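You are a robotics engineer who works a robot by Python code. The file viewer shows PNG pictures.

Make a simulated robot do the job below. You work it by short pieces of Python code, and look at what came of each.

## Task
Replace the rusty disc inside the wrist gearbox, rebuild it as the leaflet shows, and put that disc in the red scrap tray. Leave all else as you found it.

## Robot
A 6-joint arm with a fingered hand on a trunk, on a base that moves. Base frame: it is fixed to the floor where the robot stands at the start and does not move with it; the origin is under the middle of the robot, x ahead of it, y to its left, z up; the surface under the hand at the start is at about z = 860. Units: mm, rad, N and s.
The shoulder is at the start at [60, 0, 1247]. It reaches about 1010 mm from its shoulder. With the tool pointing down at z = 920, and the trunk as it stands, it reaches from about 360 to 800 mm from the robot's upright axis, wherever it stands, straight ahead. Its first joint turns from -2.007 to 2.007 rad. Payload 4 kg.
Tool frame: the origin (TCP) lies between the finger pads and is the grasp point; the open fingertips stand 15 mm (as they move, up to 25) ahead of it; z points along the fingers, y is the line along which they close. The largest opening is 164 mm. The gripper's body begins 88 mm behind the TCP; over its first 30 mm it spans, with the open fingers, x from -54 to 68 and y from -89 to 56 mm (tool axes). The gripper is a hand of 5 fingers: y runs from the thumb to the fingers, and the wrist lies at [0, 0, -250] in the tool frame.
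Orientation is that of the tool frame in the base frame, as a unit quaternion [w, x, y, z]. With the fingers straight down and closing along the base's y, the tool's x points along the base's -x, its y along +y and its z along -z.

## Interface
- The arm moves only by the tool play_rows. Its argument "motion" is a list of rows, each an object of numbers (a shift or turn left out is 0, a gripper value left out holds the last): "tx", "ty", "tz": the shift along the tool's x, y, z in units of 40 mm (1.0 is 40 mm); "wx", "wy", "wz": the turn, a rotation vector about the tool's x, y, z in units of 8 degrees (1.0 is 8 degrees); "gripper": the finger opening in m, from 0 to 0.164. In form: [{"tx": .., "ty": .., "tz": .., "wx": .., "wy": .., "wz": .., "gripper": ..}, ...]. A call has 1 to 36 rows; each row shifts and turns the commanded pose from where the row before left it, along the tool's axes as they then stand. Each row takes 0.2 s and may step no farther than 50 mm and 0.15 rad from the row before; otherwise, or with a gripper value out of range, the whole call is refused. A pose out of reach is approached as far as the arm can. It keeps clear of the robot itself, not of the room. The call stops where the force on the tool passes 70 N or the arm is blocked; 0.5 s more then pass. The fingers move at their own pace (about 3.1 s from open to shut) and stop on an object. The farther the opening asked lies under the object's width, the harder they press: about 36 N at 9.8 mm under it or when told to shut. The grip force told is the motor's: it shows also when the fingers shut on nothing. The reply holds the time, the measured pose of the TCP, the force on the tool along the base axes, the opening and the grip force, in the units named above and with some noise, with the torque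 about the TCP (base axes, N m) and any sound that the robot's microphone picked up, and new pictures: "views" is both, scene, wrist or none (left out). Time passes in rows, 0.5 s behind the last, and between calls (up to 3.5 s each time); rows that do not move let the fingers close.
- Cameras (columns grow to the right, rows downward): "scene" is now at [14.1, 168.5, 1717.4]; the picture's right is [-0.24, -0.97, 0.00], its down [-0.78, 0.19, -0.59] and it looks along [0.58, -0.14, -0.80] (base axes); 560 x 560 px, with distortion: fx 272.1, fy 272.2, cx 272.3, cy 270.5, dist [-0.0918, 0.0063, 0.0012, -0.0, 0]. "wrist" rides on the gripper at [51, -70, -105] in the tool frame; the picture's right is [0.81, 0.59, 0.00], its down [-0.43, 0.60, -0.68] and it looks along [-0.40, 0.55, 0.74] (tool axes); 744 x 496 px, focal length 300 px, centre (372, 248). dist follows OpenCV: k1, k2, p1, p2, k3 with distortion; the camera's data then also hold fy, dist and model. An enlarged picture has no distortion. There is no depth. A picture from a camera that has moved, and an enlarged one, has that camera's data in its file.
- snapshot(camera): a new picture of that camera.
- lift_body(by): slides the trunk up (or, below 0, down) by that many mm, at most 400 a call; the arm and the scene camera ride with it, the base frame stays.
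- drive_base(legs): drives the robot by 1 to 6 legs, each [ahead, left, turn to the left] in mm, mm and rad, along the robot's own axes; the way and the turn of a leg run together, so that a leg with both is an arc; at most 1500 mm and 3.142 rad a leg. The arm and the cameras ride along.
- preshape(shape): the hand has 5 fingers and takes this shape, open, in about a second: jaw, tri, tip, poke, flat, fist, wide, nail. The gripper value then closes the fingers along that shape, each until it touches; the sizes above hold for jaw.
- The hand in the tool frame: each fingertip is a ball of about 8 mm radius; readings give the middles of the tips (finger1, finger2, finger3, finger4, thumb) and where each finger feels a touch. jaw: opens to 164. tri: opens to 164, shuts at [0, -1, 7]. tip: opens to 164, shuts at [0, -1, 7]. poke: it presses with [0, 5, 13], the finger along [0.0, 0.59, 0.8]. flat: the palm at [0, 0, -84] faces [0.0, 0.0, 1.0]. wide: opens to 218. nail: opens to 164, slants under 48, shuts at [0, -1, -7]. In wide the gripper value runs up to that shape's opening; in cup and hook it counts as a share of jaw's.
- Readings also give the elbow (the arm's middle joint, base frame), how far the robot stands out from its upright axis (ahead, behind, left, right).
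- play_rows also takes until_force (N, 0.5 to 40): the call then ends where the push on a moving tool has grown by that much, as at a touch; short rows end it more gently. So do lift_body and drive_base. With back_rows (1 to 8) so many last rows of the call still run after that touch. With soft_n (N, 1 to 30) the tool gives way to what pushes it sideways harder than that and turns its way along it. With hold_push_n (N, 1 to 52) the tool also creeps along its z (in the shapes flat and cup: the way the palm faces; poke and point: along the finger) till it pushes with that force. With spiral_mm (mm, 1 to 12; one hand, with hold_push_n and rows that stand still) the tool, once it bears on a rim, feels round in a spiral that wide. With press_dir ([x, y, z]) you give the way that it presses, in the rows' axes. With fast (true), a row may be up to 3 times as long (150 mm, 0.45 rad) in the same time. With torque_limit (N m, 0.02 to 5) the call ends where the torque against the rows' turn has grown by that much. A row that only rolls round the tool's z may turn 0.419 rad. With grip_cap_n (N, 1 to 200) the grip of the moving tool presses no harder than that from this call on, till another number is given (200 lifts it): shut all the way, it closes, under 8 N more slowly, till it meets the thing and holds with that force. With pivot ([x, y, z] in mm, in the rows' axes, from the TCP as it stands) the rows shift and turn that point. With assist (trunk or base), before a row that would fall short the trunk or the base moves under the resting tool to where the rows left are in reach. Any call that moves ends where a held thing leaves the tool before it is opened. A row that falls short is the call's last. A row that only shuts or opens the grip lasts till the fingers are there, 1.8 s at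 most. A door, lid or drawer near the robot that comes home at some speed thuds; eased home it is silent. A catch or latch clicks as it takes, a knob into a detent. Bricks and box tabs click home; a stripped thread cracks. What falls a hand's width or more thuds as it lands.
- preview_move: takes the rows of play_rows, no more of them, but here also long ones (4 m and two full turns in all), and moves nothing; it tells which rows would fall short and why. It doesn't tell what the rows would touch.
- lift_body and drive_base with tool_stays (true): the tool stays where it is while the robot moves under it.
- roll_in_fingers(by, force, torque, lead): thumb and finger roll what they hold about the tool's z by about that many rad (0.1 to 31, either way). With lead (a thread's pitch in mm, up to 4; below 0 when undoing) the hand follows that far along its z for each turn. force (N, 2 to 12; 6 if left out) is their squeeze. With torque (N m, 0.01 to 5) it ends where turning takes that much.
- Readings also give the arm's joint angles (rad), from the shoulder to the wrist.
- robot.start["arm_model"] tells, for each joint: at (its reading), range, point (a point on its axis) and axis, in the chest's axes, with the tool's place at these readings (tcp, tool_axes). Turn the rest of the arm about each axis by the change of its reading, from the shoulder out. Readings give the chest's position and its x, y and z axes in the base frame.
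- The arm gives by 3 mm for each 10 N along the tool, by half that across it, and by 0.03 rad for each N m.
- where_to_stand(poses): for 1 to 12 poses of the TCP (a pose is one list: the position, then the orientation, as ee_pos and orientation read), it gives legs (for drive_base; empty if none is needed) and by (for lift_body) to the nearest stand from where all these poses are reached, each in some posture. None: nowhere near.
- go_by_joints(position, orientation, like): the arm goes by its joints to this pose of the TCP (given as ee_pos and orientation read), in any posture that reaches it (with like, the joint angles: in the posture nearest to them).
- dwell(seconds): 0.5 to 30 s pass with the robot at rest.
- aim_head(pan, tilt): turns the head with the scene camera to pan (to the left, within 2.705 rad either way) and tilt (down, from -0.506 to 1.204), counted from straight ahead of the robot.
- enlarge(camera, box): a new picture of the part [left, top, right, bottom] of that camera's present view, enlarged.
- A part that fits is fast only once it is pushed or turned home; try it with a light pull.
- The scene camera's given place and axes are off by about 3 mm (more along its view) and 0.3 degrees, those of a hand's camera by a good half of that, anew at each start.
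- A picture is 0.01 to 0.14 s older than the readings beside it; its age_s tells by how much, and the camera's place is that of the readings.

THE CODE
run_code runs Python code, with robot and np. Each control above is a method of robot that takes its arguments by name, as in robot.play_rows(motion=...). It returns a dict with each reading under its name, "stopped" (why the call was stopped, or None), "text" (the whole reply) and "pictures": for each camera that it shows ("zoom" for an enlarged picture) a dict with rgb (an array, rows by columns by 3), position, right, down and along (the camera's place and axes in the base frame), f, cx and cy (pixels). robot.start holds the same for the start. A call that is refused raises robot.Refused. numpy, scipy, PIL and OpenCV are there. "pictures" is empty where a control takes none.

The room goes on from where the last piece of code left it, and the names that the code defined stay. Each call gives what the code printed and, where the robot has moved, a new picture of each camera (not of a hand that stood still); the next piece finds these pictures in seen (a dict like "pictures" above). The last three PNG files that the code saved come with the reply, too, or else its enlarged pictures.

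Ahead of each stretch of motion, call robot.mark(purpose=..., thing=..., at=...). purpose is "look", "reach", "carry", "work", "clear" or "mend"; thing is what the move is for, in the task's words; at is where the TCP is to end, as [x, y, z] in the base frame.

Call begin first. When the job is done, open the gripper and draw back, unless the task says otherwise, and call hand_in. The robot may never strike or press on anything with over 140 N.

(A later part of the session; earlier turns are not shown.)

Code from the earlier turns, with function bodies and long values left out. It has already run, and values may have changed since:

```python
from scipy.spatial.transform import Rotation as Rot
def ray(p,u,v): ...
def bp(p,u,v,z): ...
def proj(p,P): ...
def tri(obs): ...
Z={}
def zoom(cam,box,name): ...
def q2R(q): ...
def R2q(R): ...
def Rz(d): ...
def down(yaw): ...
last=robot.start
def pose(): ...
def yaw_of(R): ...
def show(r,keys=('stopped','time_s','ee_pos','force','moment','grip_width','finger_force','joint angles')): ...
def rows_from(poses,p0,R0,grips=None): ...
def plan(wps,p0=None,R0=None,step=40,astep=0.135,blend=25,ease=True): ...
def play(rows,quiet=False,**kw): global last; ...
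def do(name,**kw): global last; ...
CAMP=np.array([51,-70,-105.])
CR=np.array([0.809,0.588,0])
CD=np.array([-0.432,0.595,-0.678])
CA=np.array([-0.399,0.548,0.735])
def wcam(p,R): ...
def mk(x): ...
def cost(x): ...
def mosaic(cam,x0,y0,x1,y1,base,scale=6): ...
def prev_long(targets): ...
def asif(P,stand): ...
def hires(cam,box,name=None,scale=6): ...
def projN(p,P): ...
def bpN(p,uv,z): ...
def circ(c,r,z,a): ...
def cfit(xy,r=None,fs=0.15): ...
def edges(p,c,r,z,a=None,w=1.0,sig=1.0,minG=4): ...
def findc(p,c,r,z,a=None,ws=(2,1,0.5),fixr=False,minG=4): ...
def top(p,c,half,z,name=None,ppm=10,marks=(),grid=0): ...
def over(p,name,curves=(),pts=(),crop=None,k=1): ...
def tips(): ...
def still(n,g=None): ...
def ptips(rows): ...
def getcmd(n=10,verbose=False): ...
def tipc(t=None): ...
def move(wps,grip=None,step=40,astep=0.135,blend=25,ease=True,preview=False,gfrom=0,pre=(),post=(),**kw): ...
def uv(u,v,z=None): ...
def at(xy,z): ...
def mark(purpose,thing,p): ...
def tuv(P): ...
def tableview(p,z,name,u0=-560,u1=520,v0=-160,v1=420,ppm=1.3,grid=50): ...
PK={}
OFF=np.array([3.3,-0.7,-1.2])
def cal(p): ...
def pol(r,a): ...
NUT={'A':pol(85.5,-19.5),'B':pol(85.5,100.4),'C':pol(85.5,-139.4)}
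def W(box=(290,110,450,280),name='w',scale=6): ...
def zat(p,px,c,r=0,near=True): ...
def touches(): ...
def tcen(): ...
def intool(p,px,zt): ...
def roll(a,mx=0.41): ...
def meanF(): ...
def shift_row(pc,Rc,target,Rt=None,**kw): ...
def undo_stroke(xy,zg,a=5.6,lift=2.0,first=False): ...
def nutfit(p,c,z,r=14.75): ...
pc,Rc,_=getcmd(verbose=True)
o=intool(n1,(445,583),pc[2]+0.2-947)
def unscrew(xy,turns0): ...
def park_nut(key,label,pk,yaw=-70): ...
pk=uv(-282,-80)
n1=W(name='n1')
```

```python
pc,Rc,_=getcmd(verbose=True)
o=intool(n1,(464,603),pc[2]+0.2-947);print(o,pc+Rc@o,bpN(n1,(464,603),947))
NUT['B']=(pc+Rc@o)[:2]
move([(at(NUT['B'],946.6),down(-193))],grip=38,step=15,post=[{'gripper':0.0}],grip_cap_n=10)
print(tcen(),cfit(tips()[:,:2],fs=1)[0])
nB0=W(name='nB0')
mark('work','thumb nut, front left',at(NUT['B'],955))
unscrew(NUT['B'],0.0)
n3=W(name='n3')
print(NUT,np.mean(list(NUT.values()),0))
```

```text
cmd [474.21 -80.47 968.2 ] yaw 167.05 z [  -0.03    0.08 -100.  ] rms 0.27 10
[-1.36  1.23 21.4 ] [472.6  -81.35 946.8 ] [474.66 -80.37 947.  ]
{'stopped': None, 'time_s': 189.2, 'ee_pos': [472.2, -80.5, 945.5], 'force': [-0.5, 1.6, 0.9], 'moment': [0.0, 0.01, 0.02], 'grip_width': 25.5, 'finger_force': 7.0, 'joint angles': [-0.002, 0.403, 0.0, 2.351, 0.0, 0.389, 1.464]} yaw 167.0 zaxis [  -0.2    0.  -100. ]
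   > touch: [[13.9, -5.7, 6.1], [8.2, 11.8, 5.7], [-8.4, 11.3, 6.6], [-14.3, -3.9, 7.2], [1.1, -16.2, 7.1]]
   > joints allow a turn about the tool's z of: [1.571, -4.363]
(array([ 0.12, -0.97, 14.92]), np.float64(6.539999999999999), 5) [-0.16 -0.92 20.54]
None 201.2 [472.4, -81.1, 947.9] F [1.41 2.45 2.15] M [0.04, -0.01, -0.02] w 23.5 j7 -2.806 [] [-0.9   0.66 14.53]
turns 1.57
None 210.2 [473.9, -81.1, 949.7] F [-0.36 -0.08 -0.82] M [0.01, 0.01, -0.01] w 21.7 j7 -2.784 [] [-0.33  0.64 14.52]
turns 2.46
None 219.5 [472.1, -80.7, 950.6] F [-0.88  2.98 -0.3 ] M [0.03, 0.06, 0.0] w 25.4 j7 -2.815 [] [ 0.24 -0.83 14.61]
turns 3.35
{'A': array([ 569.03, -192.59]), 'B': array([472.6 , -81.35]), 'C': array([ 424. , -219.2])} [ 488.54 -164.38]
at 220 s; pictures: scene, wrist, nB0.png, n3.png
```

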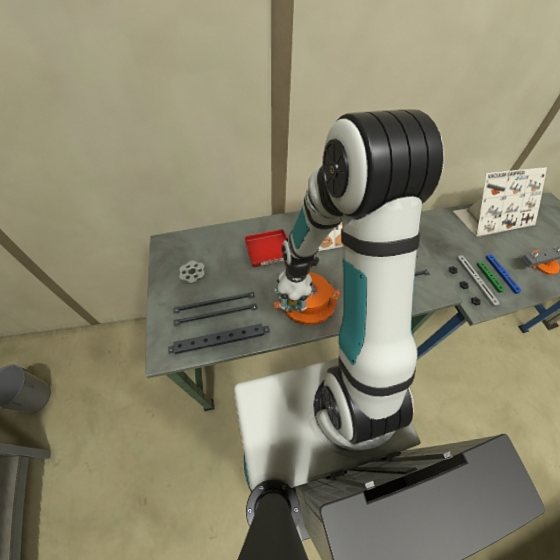

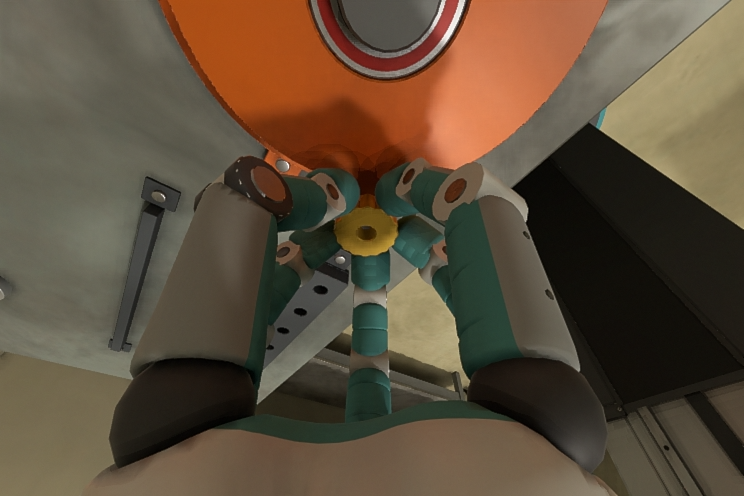

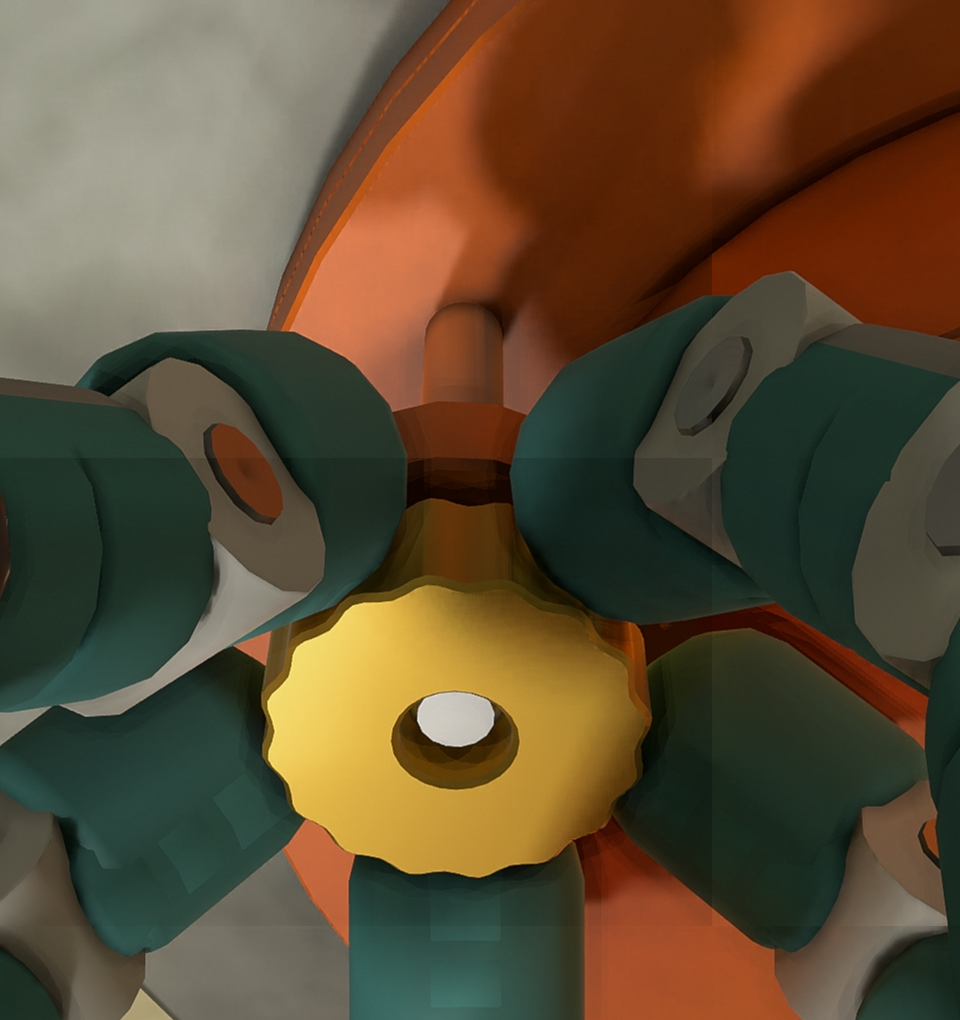

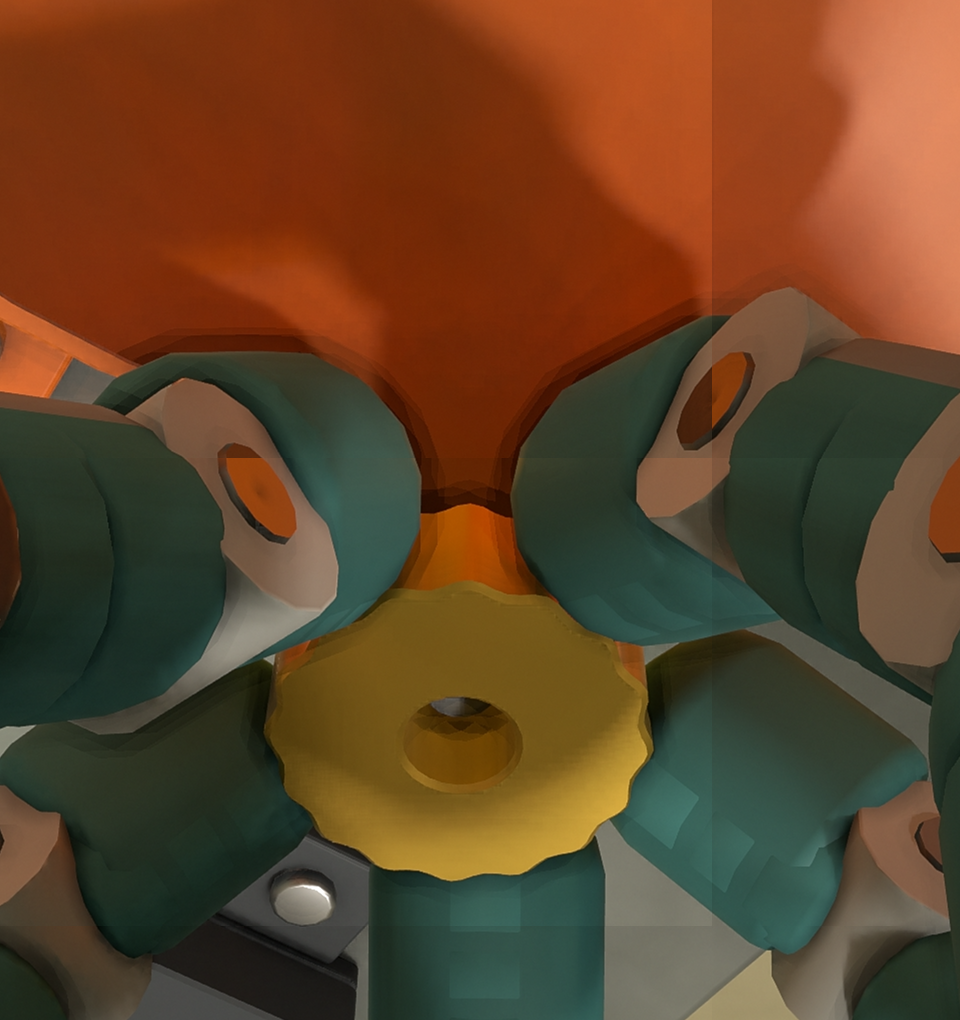

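```python
play([{'tz':-1/40},{'tz':-1/40},{},{}])
n7=W(name='n7')
```

```text
{'stopped': None, 'time_s': 220.8, 'ee_pos': [471.8, -80.8, 951.0], 'force': [-0.2, 3.6, -6.3], 'moment': [0.02, 0.02, -0.05], 'grip_width': 25.4, 'finger_force': 10.0, 'joint angles': [0.0, 0.384, 0.0, 2.356, 0.009, 0.4, -2.817]} yaw 52.0 zaxis [  -0.1    0.2 -100. ]
   > mean force: [-0.51, 3.57, -5.56]
   > touch: [[13.6, -5.0, 5.9], [8.7, 11.3, 6.1], [-8.0, 11.8, 6.9], [-15.2, -4.2, 7.4], [0.7, -14.7, 6.4]]
   > joints allow a turn about the tool's z of: [5.76, -0.175]
at 221 s; pictures: scene, wrist, n7.png
```

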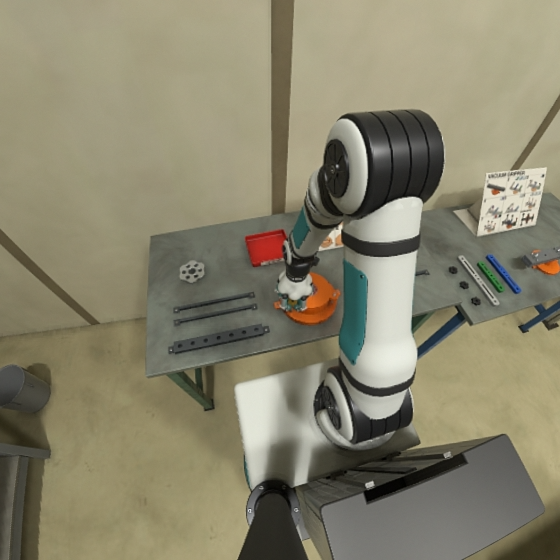

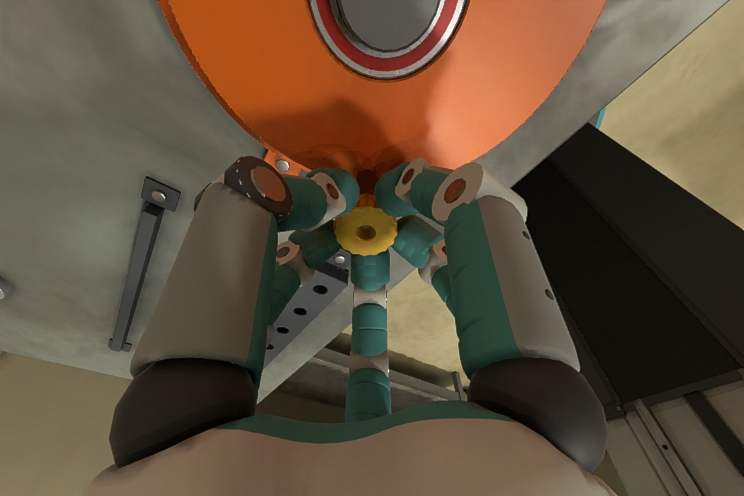

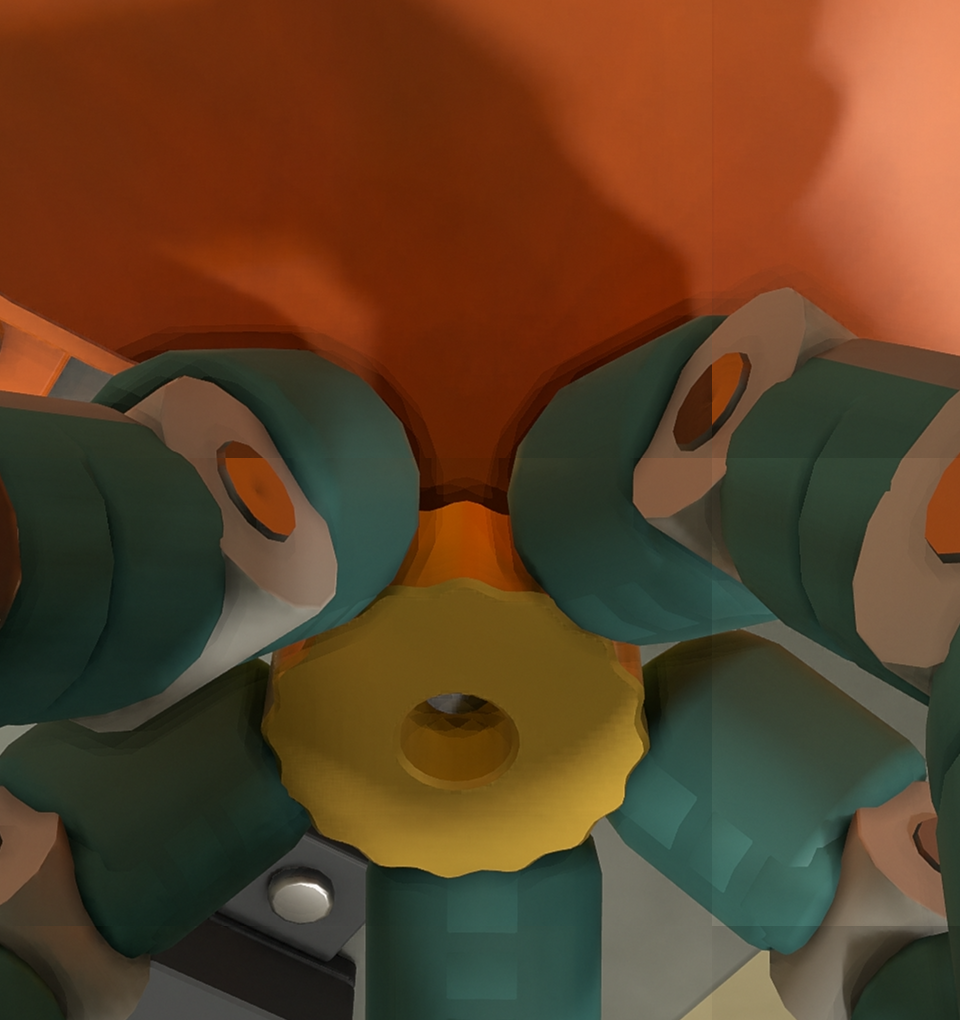

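```python
NUT['B']=NUT['B']+[0,0.5]
undo_stroke(NUT['B'],949.9,lift=3.4)
n7=W(name='n7')
```

```text
None 230.7 [473.1, -80.3, 952.3] F [ 0.64  0.04 -0.62] M [0.01, 0.0, 0.02] w 20.4 j7 -2.784 [] [-0.15  0.47 14.63]
at 231 s; pictures: scene, wrist, n7.png
```

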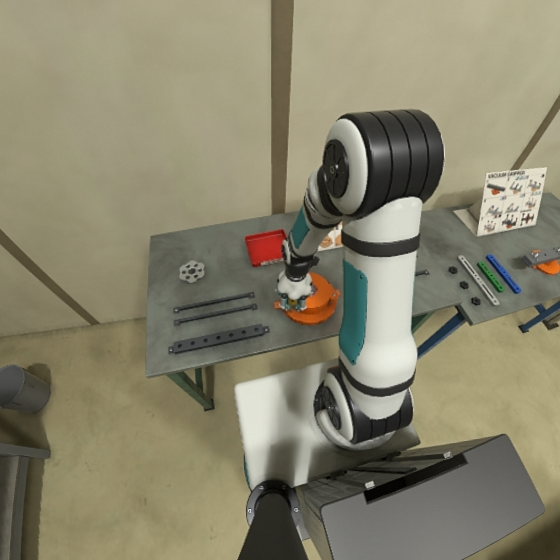

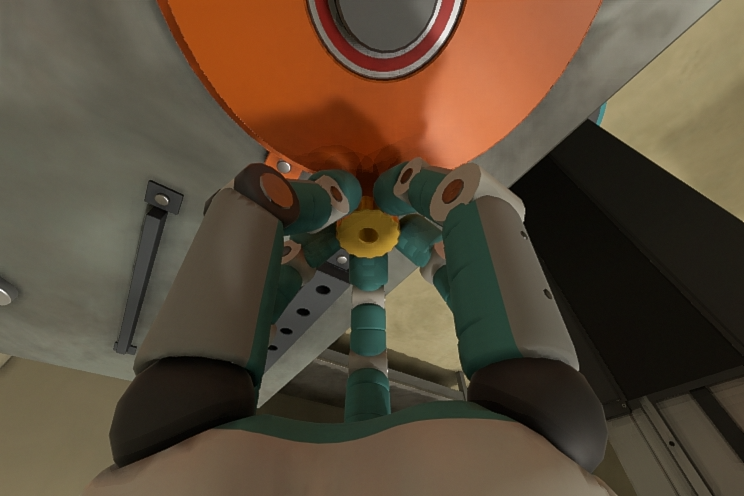

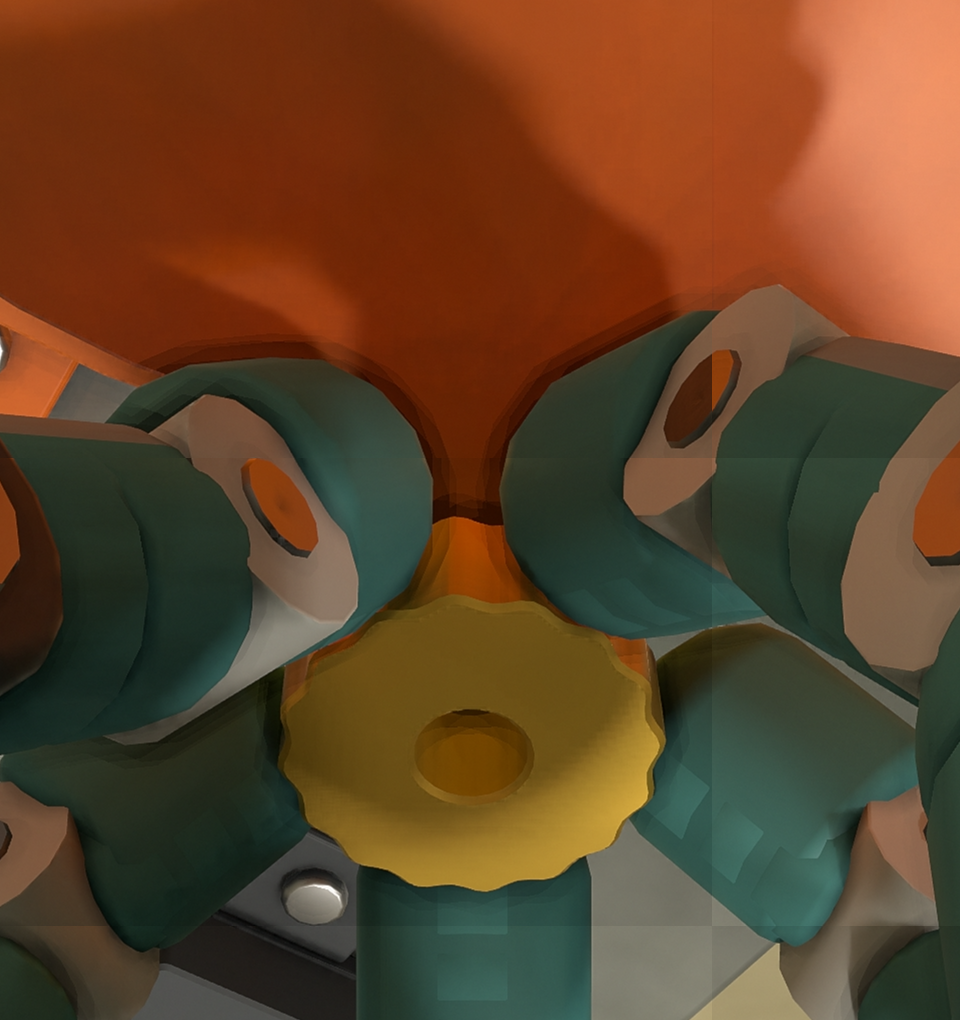

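```python
pk=uv(-339,-80)
park_nut('nutB','thumb nut, front left',pk,yaw=-70)
Gc=np.mean(list(NUT.values()),0);print(Gc,[(k,np.hypot(*(v-Gc)).round(2),np.degrees(np.arctan2(*(v-Gc)[::-1])).round(2)) for k,v in NUT.items()])
zoom('scene',[262,250,355,343],'d1')
```

```text
{'stopped': None, 'time_s': 235.1, 'ee_pos': [305.3, -461.1, 886.1], 'force': [-0.4, -1.3, -1.0], 'moment': [-0.01, -0.02, -0.01], 'grip_width': 20.5, 'finger_force': 9.3, 'joint angles': [0.899, 0.813, 0.0, 1.782, 0.003, 0.55, -1.585]} yaw -69.9 zaxis [   0.1    0.4 -100. ]
   > touch: [[13.8, -3.0, 5.6], [8.6, 12.1, 6.7], [-9.1, 11.9, 7.1], [-13.9, -3.8, 6.7], [-0.2, -14.1, 7.6]]
   > joints allow a turn about the tool's z of: [4.538, -1.396]
{'stopped': "stopped in row 5: the force on the tool changed by as much as was asked; the commanded pose now lies on the row's line, as far along as the tool got", 'time_s': 236.6, 'ee_pos': [306.2, -460.6, 876.6], 'force': [0.0, 0.6, 0.0], 'moment': [-0.05, -0.02, 0.01], 'grip_width': 20.5, 'finger_force': 9.7, 'joint angles': [0.895, 0.833, 0.0, 1.775, 0.003, 0.536, -1.583]} yaw -69.9 zaxis [   0.1    0.4 -100. ]
   > touch: [[13.7, -3.5, 6.5], [10.2, 12.9, 6.8], [-9.2, 11.6, 8.3], [-14.1, -4.2, 7.1], [0.1, -13.5, 7.3]]
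   > joints allow a turn about the tool's z of: [4.538, -1.396]
   > stopped in row 5: the force on the tool changed by as much as was asked; the commanded pose now lies on the row's line, as far along as the tool got
[ 488.54 -164.21] [('A', np.float64(85.34), np.float64(-19.42)), ('B', np.float64(84.88), np.float64(100.83)), ('C', np.float64(84.79), np.float64(-139.57))]
at 238 s; pictures: scene, wrist, d1.png
```

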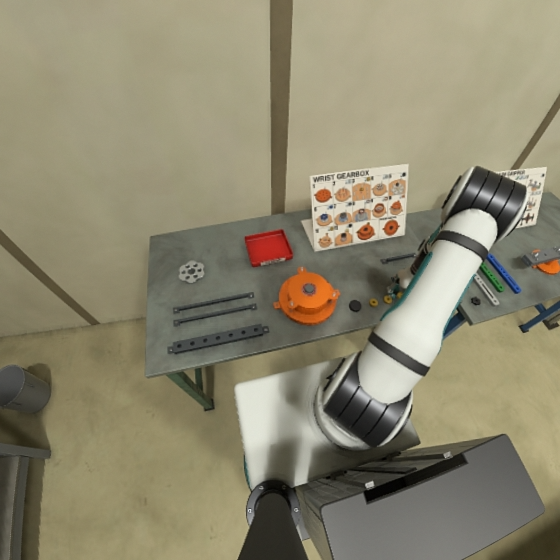

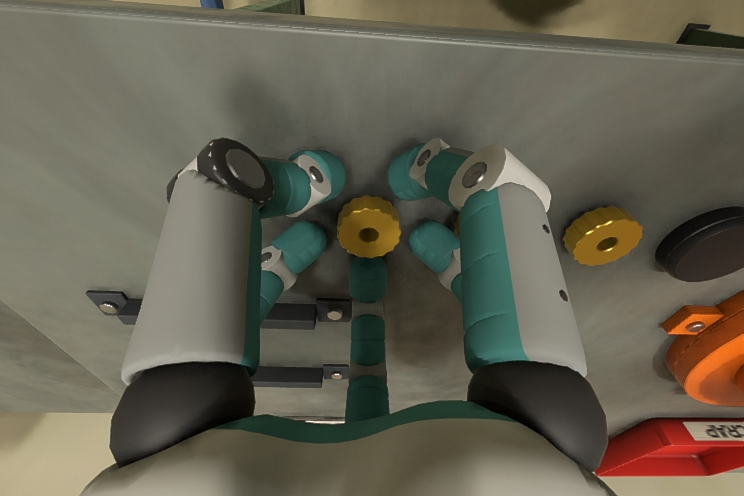

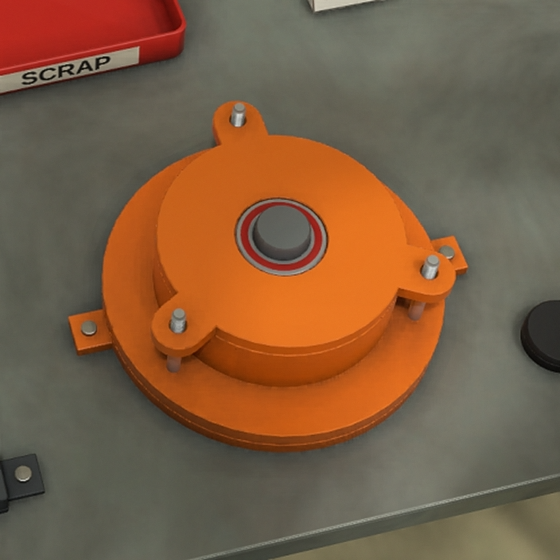

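```python
w=cal(seen['wrist'])
for q in ((107,306),(335,315),(336,376)): print(tuv(bpN(w,q,865)))
print('nuts',tuv(bpN(w,(370,235),877)),tuv(bpN(w,(607,244),877)),tuv(PK['nutB'][0]),tuv(PK['nutC'][0]))
GC=np.array([488.5,-164.2]);YC=-109.4
mark('reach','cover',at(GC,934))
pc,Rc,_=getcmd()
move([(at(pc[:2],950),down(-75)),(at(uv(-200,-40),990),down(-90)),(at(GC,985),down(YC))],grip=164,gfrom=0.25,blend=25)
do('preshape',shape='tri');print(tips())
c0=W((190,0,560,330),'c0',scale=3)
```

```text
[-504.9     3.03]
[-357.06    5.5 ]
[-358.72   97.97]
nuts [-337.55  -76.44] [-223.9   -76.85] [-339.21  -80.11] [-225.33  -80.02]
{'stopped': None, 'time_s': 241.6, 'ee_pos': [489.3, -165.6, 985.5], 'force': [-0.4, 0.2, 0.1], 'moment': [0.05, -0.03, 0.01], 'grip_width': 163.2, 'finger_force': 0.1, 'joint angles': [0.178, 0.379, 0.0, 2.208, -0.005, 0.555, -0.166]} yaw -109.5 zaxis [  -0.3   -0.2 -100. ]
   > joints allow a turn about the tool's z of: [3.142, -2.793]
{'stopped': None, 'time_s': 242.5, 'ee_pos': [489.3, -165.5, 985.6], 'force': [-0.3, 0.9, 0.1], 'moment': [0.02, -0.02, -0.01], 'grip_width': 162.9, 'finger_force': 0.0, 'joint angles': [0.178, 0.379, 0.0, 2.208, -0.005, 0.555, -0.166]} yaw -109.5 zaxis [  -0.3   -0.2 -100. ]
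[[ 111.3  -36.2   -8.6]
 [  53.    73.1    6. ]
 [ -52.8   72.5    5.6]
 [-108.9  -36.    -8.2]
 [  -0.7  -89.9    6.5]]
at 243 s; pictures: scene, wrist, c0.png
```

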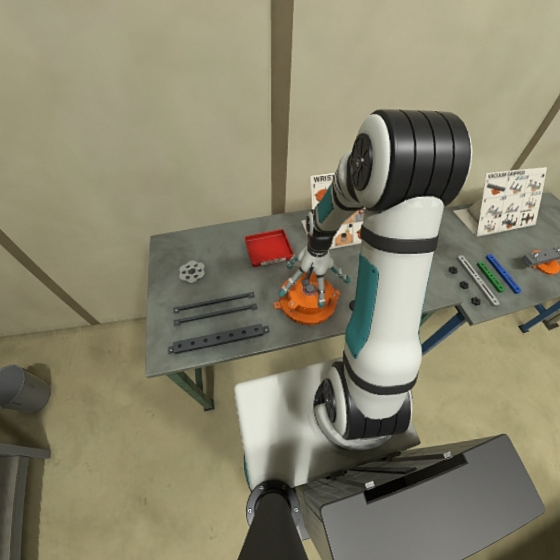

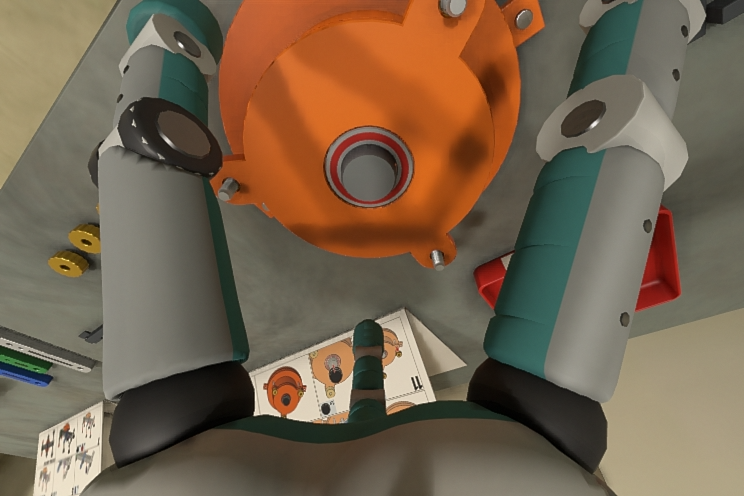

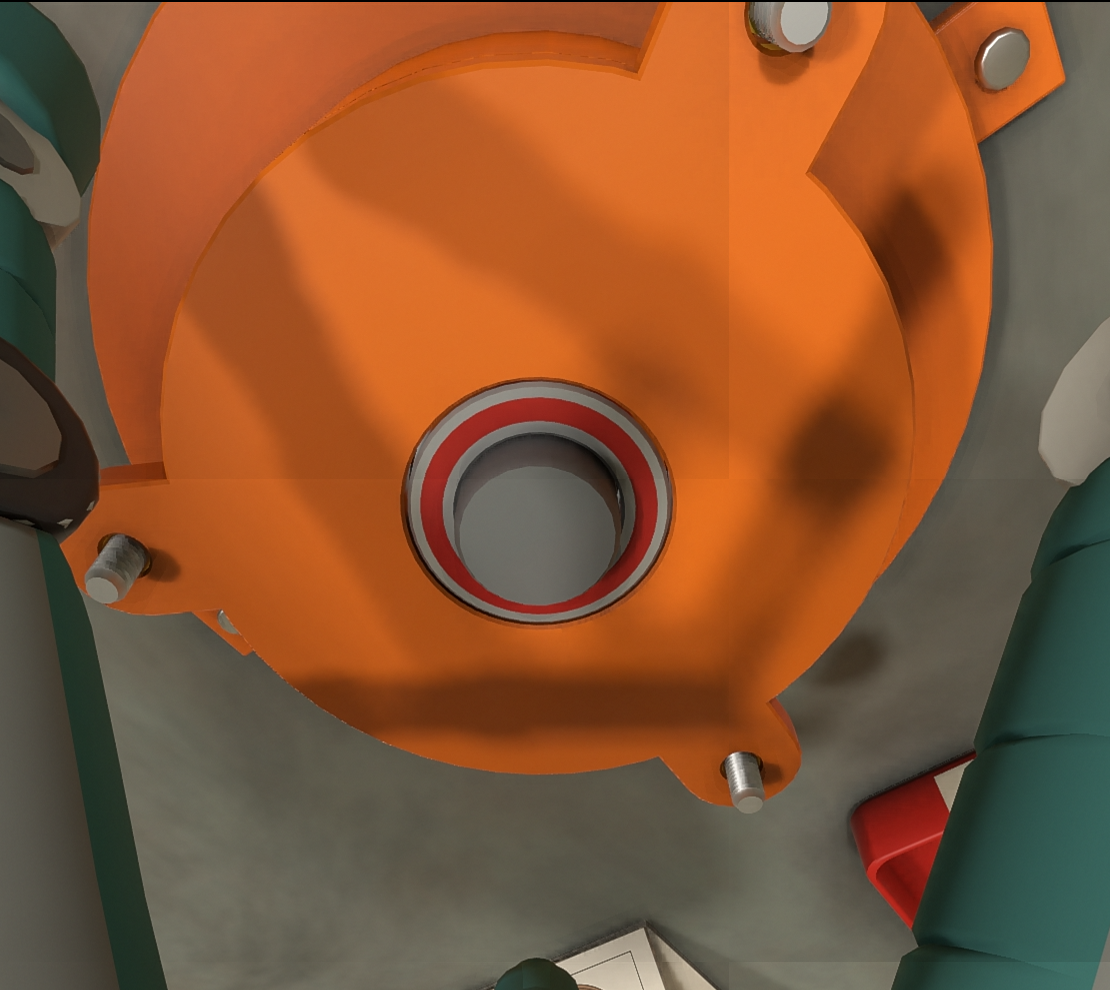

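```python
def rel(p,pc=None,Rc=None):
    """the same picture with the camera placed by the commanded pose"""
    if pc is None: pc,Rc,_=getcmd()
    q=dict(p);Rm=np.c_[p['right'],p['down'],p['along']]@np.c_[CR,CD,CA].T
    q.update(position=pc+Rc@(CAMP+OFF),right=Rc@CR,down=Rc@CD,along=Rc@CA);return q
CR,CD,CA=[q2R(last['orientation']).T@np.array(seen['wrist'][k]) for k in ('right','down','along')];print(CR*100,CD*100,CA*100)
CR=np.array([np.cos(np.radians(36)),np.sin(np.radians(36)),0]);h=np.array([-CR[1],CR[0],0]);t=np.arccos(0.7354)
CA=h*np.sin(t)+np.array([0,0,np.cos(t)]);CD=np.cross(CA,CR);print(CR*100,CD*100,CA*100)
c0r=rel(c0)
for p in (c0,c0r):
    x3,uv3,q=findc(p,GC,73,928.7,ws=(3,2,1,0.5),minG=2);print('cover',x3,q)
    x3,uv3,q=findc(p,GC,27.3,929.5,ws=(3,1.5,1,0.5),minG=2);print('hole',x3,q)
    print([bpN(p,q,944) for q in ((804,26),(101,590),(749,804))])
print(NUT)
print('thick',zat(n1,(470,310),NUT['B'],15),zat(n1,(460,354),NUT['B'],15))
```

```text
[80.99 58.65 -0.07] [-43.18  59.54 -67.75] [-39.69  54.91  73.55]
[80.9  58.78  0.  ] [-43.23  59.5  -67.76] [-39.83  54.82  73.54]
cover [ 491.12 -165.91   72.76] (84, 91, 0.099)
hole [ 490.71 -165.29   25.96] (93, 106, 0.092)
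[array([475.96, -82.03, 944.  ]), array([ 425.94, -220.54,  944.  ]), array([ 570.76, -193.22,  944.  ])]
cover [ 488.2  -162.48   72.37] (85, 91, 0.095)
hole [ 487.81 -163.34   24.51] (74, 83, 0.16)
[array([472.94, -79.17, 944.  ]), array([ 423.27, -216.49,  944.  ]), array([ 567.39, -189.86,  944.  ])]
{'A': array([ 569.03, -192.59]), 'B': array([472.6 , -80.85]), 'C': array([ 424. , -219.2])}
thick 918.5499999999377 927.1999999999298
at 243 s; pictures: scene, wrist
```

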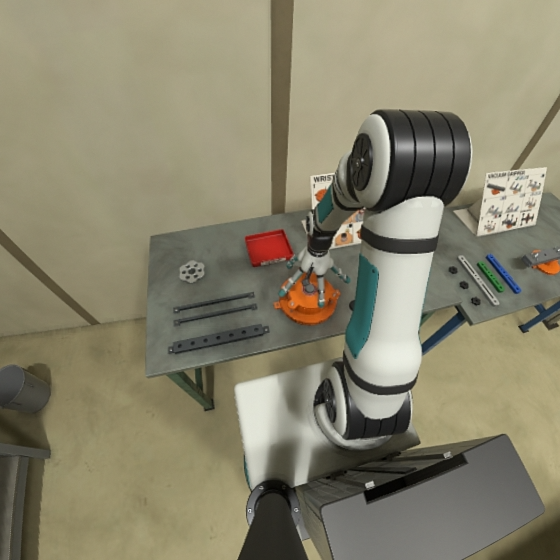

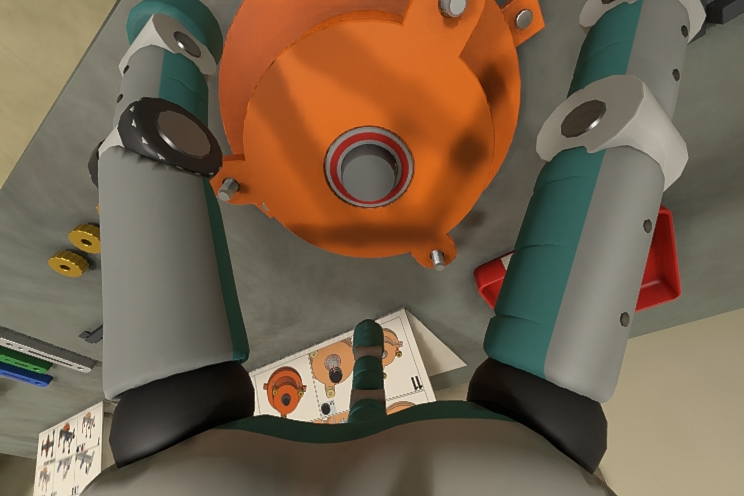

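```python
B=np.c_[CR,CD,CA];L=[]
for k,p in Z.items():
    if 'tcp' in p:
        pm,Rm=p['tcp'];Rc_=np.c_[p['right'],p['down'],p['along']]@B.T
        o=Rc_.T@(p['position']-pm)
        if k[0] in 'nc': o=o-OFF
        w=Rot.from_matrix(Rm.T@Rc_).as_rotvec()*1000
        L.append(np.r_[o,w]);print(k,o,w,round(yaw_of(Rm)))
L=np.array(L);print(L.mean(0),L.std(0))
print(repr(seen['wrist']['right'].tolist()),seen['wrist']['position'].tolist())
```

```text
e0 [  52.44  -69.02 -105.52] [1.53 0.47 2.3 ] -109
e3 [  50.5   -68.25 -106.08] [1.54 1.14 1.39] -109
e4 [  50.81  -69.11 -105.38] [ 0.79 -1.75 -0.62] -109
e5 [  51.03  -69.54 -105.09] [1.   2.45 2.08] -109
e7 [  49.33  -68.16 -104.52] [-1.59 -0.79 -1.22] -60
e8 [  48.17  -67.8  -104.32] [ 0.45 -0.38  0.66] -60
e9 [  51.08  -68.98 -106.7 ] [-0.64 -0.73  0.58] -60
n1 [  52.18  -70.23 -105.68] [ 1.48  0.59 -0.55] 167
n2 [  52.27  -71.42 -105.23] [-0.72  0.33 -0.48] 170
n3 [  48.79  -70.08 -104.6 ] [ 1.16 -2.22 -0.24] 52
n4 [  50.55  -69.01 -105.15] [-2.41  1.6  -2.14] -109
n5 [  50.44  -70.67 -105.1 ] [-0.82  1.44  1.11] 30
n6 [  48.49  -69.84 -104.36] [-1.13  0.79  1.74] 30
n7 [  49.88  -70.92 -104.54] [-0.27 -3.44  0.05] 51
n8 [  49.11  -69.14 -105.05] [-0.7  -0.41  1.25] -70
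n9 [  50.03  -68.78 -105.41] [-1.03  1.01  0.75] -70
nB0 [  52.87  -69.58 -104.58] [-1.07  0.25 -2.47] 167
c0 [  50.31  -67.5  -105.6 ] [-0.29  0.7  -1.52] -110
[  50.46  -69.34 -105.16   -0.15    0.06    0.15] [1.34 1.04 0.61 1.15 1.41 1.37]
[0.8236, 0.5671, -0.0033] [442.7, -95.4, 1091.2]
at 243 s; pictures: none, as the robot has not moved
```

```python
CN=np.array([50.7,-69.7,-105.15]);DW=np.array([-1.9,0.3,0]);CT=CAMP+OFF;RT=np.eye(3)
def rawpose(p):
    R=np.c_[p['right'],p['down'],p['along']]@B.T;u,_,vt=np.linalg.svd(R);R=u@vt
    return np.array(p['position'])-R@CN+DW,R
def cal(p):
    q=dict(p);q.pop('g',None)
    if 'true' not in q: q['true']=rawpose(p)
    t,R=q['true'];Bm=R@RT@B
    q.update(position=t+R@CT,right=Bm[:,0],down=Bm[:,1],along=Bm[:,2]);return q
for k,p in list(Z.items()):
    if 'tcp' in p:
        if k[0] in 'nc':
            Rm=np.c_[p['right'],p['down'],p['along']]@B.T;p['position']=p['position']-Rm@OFF
        Z[k]=cal(p)
CNT=[0];PICS=[]
def W(box=(290,110,450,280),name='w',scale=6):
    p=cal(hires('wrist',box,name,scale));Z[name]=p;p['t']=last['time_s'];p['name']=name;PICS.append(p);return p
TL=[]
def where(v=True):
    t,R=rawpose(robot.snapshot(camera='wrist')['pictures']['wrist']);pc,Rc,T=getcmd()
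    TL.append((pc,t-pc))
    if v: print('true',t,'yaw %.2f'%yaw_of(R),'tilt',R[:2,2]*100,'| cmd',pc,'yaw %.2f'%yaw_of(Rc),'| true-cmd',t-pc)
    return t,R,pc,Rc
where()
move([(at(GC,932.7),down(YC))],step=25,post=[{'gripper':0.0},{},{}],grip_cap_n=12)
print(tips(),tipc());where()
c1=W((150,0,590,340),'c1',scale=3)
```

```text
true [ 489.35 -166.3   986.04] yaw -109.45 tilt [-0.28 -0.17] | cmd [ 488.39 -164.28  985.43] yaw -109.45 | true-cmd [ 0.96 -2.02  0.61]
{'stopped': None, 'time_s': 246.0, 'ee_pos': [488.4, -164.1, 933.5], 'force': [1.1, -0.2, 0.1], 'moment': [0.0, 0.09, 0.01], 'grip_width': 139.5, 'finger_force': 11.5, 'joint angles': [0.175, 0.513, 0.0, 2.197, -0.007, 0.433, -0.162]} yaw -109.4 zaxis [  -0.6   -0.2 -100. ]
   > mean force: [0.96, -0.1, 0.18]
   > touch: [-, [43.6, 58.0, 7.4], [-42.1, 58.1, 7.4], -, [0.0, -72.2, 6.2]]
   > joints allow a turn about the tool's z of: [3.142, -2.793]
[[ 96.1 -31.6   1. ]
 [ 45.7  62.4   7.5]
 [-45.4  61.5   6.5]
 [-98.4 -31.1   0.4]
 [ -0.2 -76.8   7.6]] (array([ 0.76,  0.05, 76.86]), np.float64(7.2))
true [ 488.55 -163.91  932.97] yaw -109.46 tilt [-0.55  0.01] | cmd [ 488.57 -164.29  932.87] yaw -109.43 | true-cmd [-0.02  0.39  0.11]
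at 246 s; pictures: scene, wrist, c1.png
```

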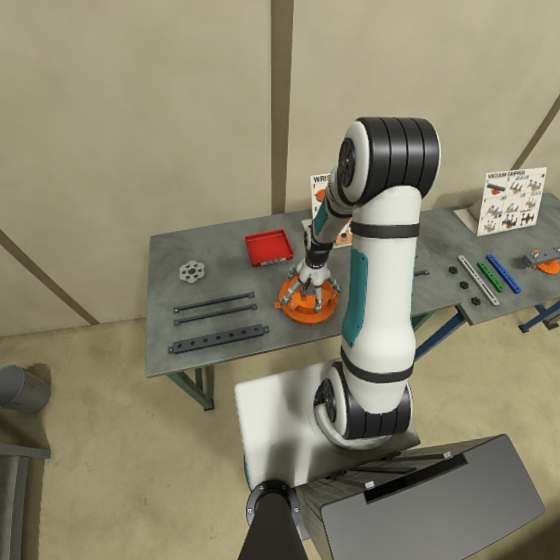

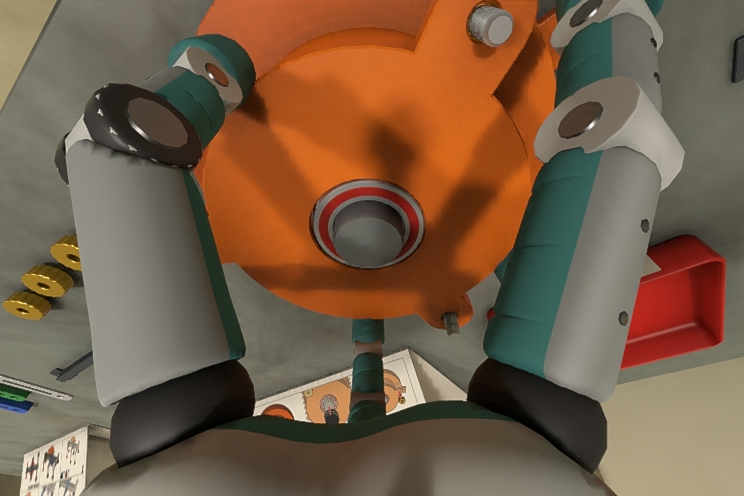

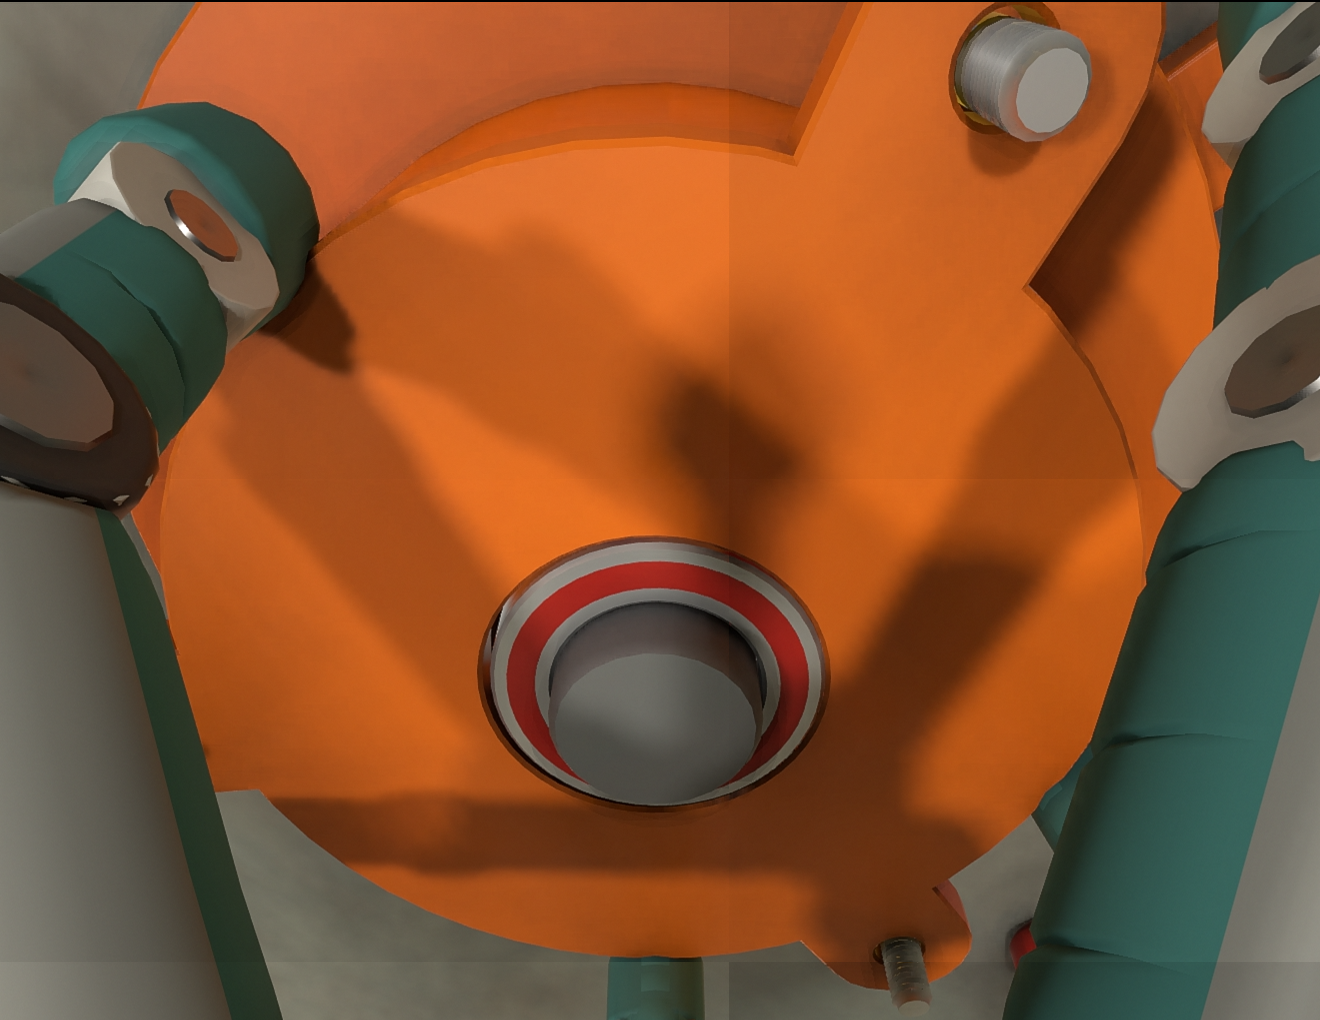

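```python
mark('carry','cover',at(uv(-431,47),885))
move([(at(GC,941),down(YC))],step=4,post=still(2))
where()
c2=W((150,0,590,340),'c2',scale=3)
zoom('scene',[275,265,345,335],'d2')
```

```text
{'stopped': None, 'time_s': 247.3, 'ee_pos': [488.2, -162.9, 941.0], 'force': [1.5, -1.0, -4.8], 'moment': [0.0, 0.01, 0.02], 'grip_width': 144.4, 'finger_force': 11.8, 'joint angles': [0.175, 0.489, 0.0, 2.204, -0.005, 0.447, -0.162]} yaw -109.4 zaxis [  -0.2   -0.4 -100. ]
   > mean force: [0.92, 0.14, -4.72]
   > touch: [[85.2, -32.7, 4.8], [43.3, 57.8, 6.7], [-41.5, 57.6, 6.8], -, [-0.2, -72.6, 6.6]]
   > joints allow a turn about the tool's z of: [3.142, -2.793]
true [ 487.97 -163.04  941.97] yaw -109.62 tilt [-0.34 -0.26] | cmd [ 488.51 -164.33  941.32] yaw -109.40 | true-cmd [-0.55  1.29  0.65]
at 247 s; pictures: scene, wrist, c2.png, d2.png
```

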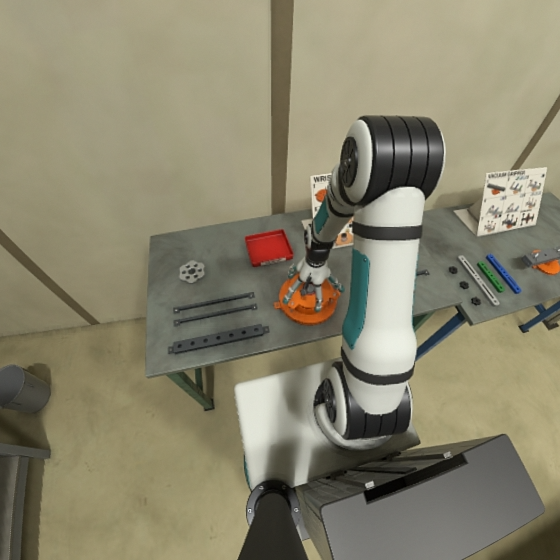

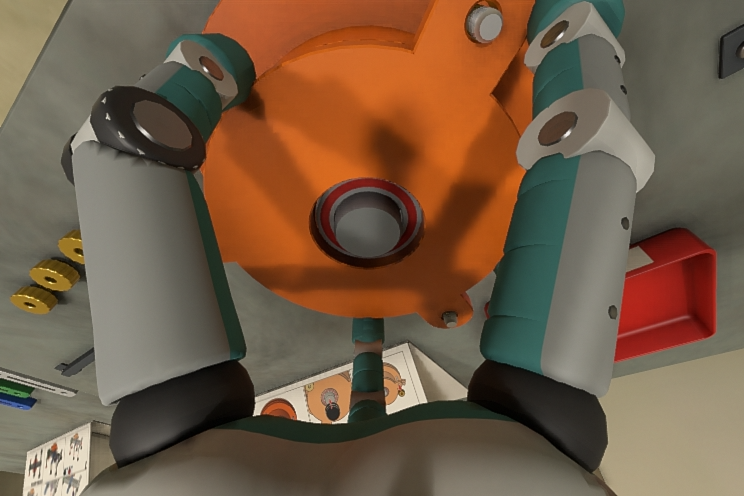

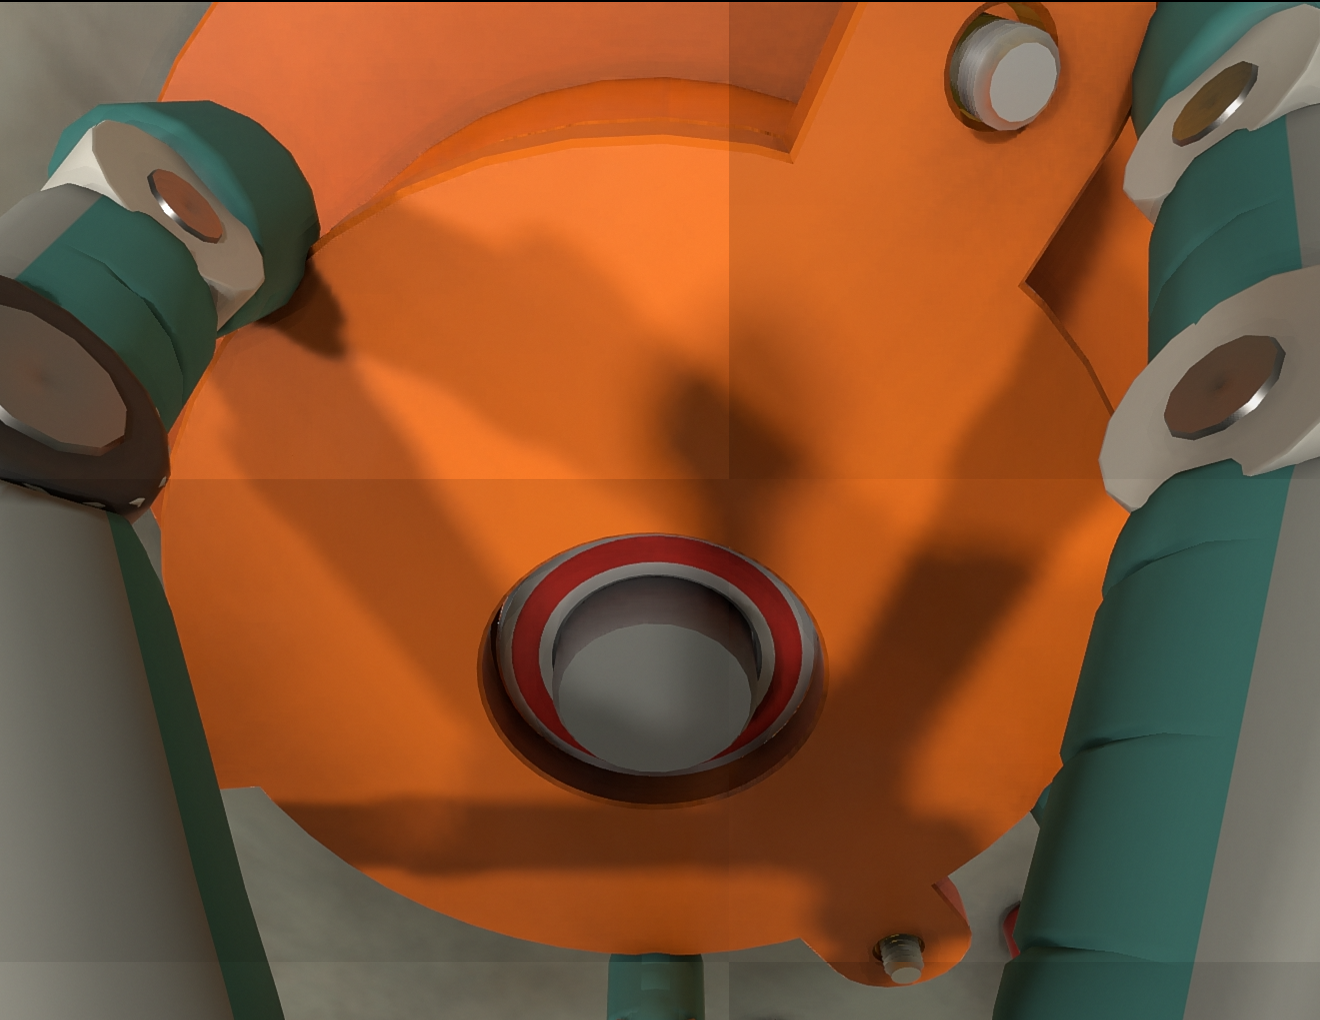

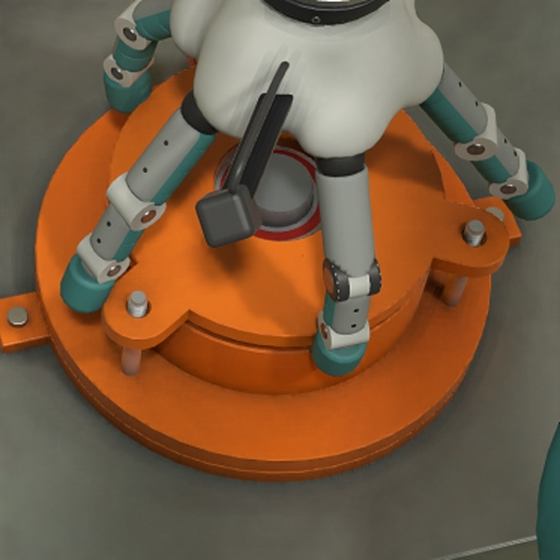

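```python
pk=uv(-431,47)
move([(at(GC,955),down(YC))],step=10,quiet=True,ease=False)
move([(at(GC,985),down(YC)),(at(pk,975),down(YC)),(at(pk,897),down(YC))],step=35,blend=25)
c3=W((150,0,590,340),'c3',scale=3)
zoom('scene',[262,250,355,343],'d3')
```

```text
{'stopped': None, 'time_s': 252.5, 'ee_pos': [395.0, -588.5, 897.9], 'force': [0.0, -0.3, -4.2], 'moment': [0.0, -0.01, -0.03], 'grip_width': 143.1, 'finger_force': 12.1, 'joint angles': [0.834, 1.112, 0.0, 1.119, -0.003, 0.909, -0.826]} yaw -109.4 zaxis [  -0.    -0.3 -100. ]
   > touch: [[86.2, -33.4, 5.1], [44.2, 56.5, 6.8], [-41.8, 55.6, 7.6], [-83.9, -34.0, 3.5], [0.3, -73.2, 6.1]]
   > joints allow a turn about the tool's z of: [3.84, -2.094]
at 253 s; pictures: scene, wrist, c3.png, d3.png
```

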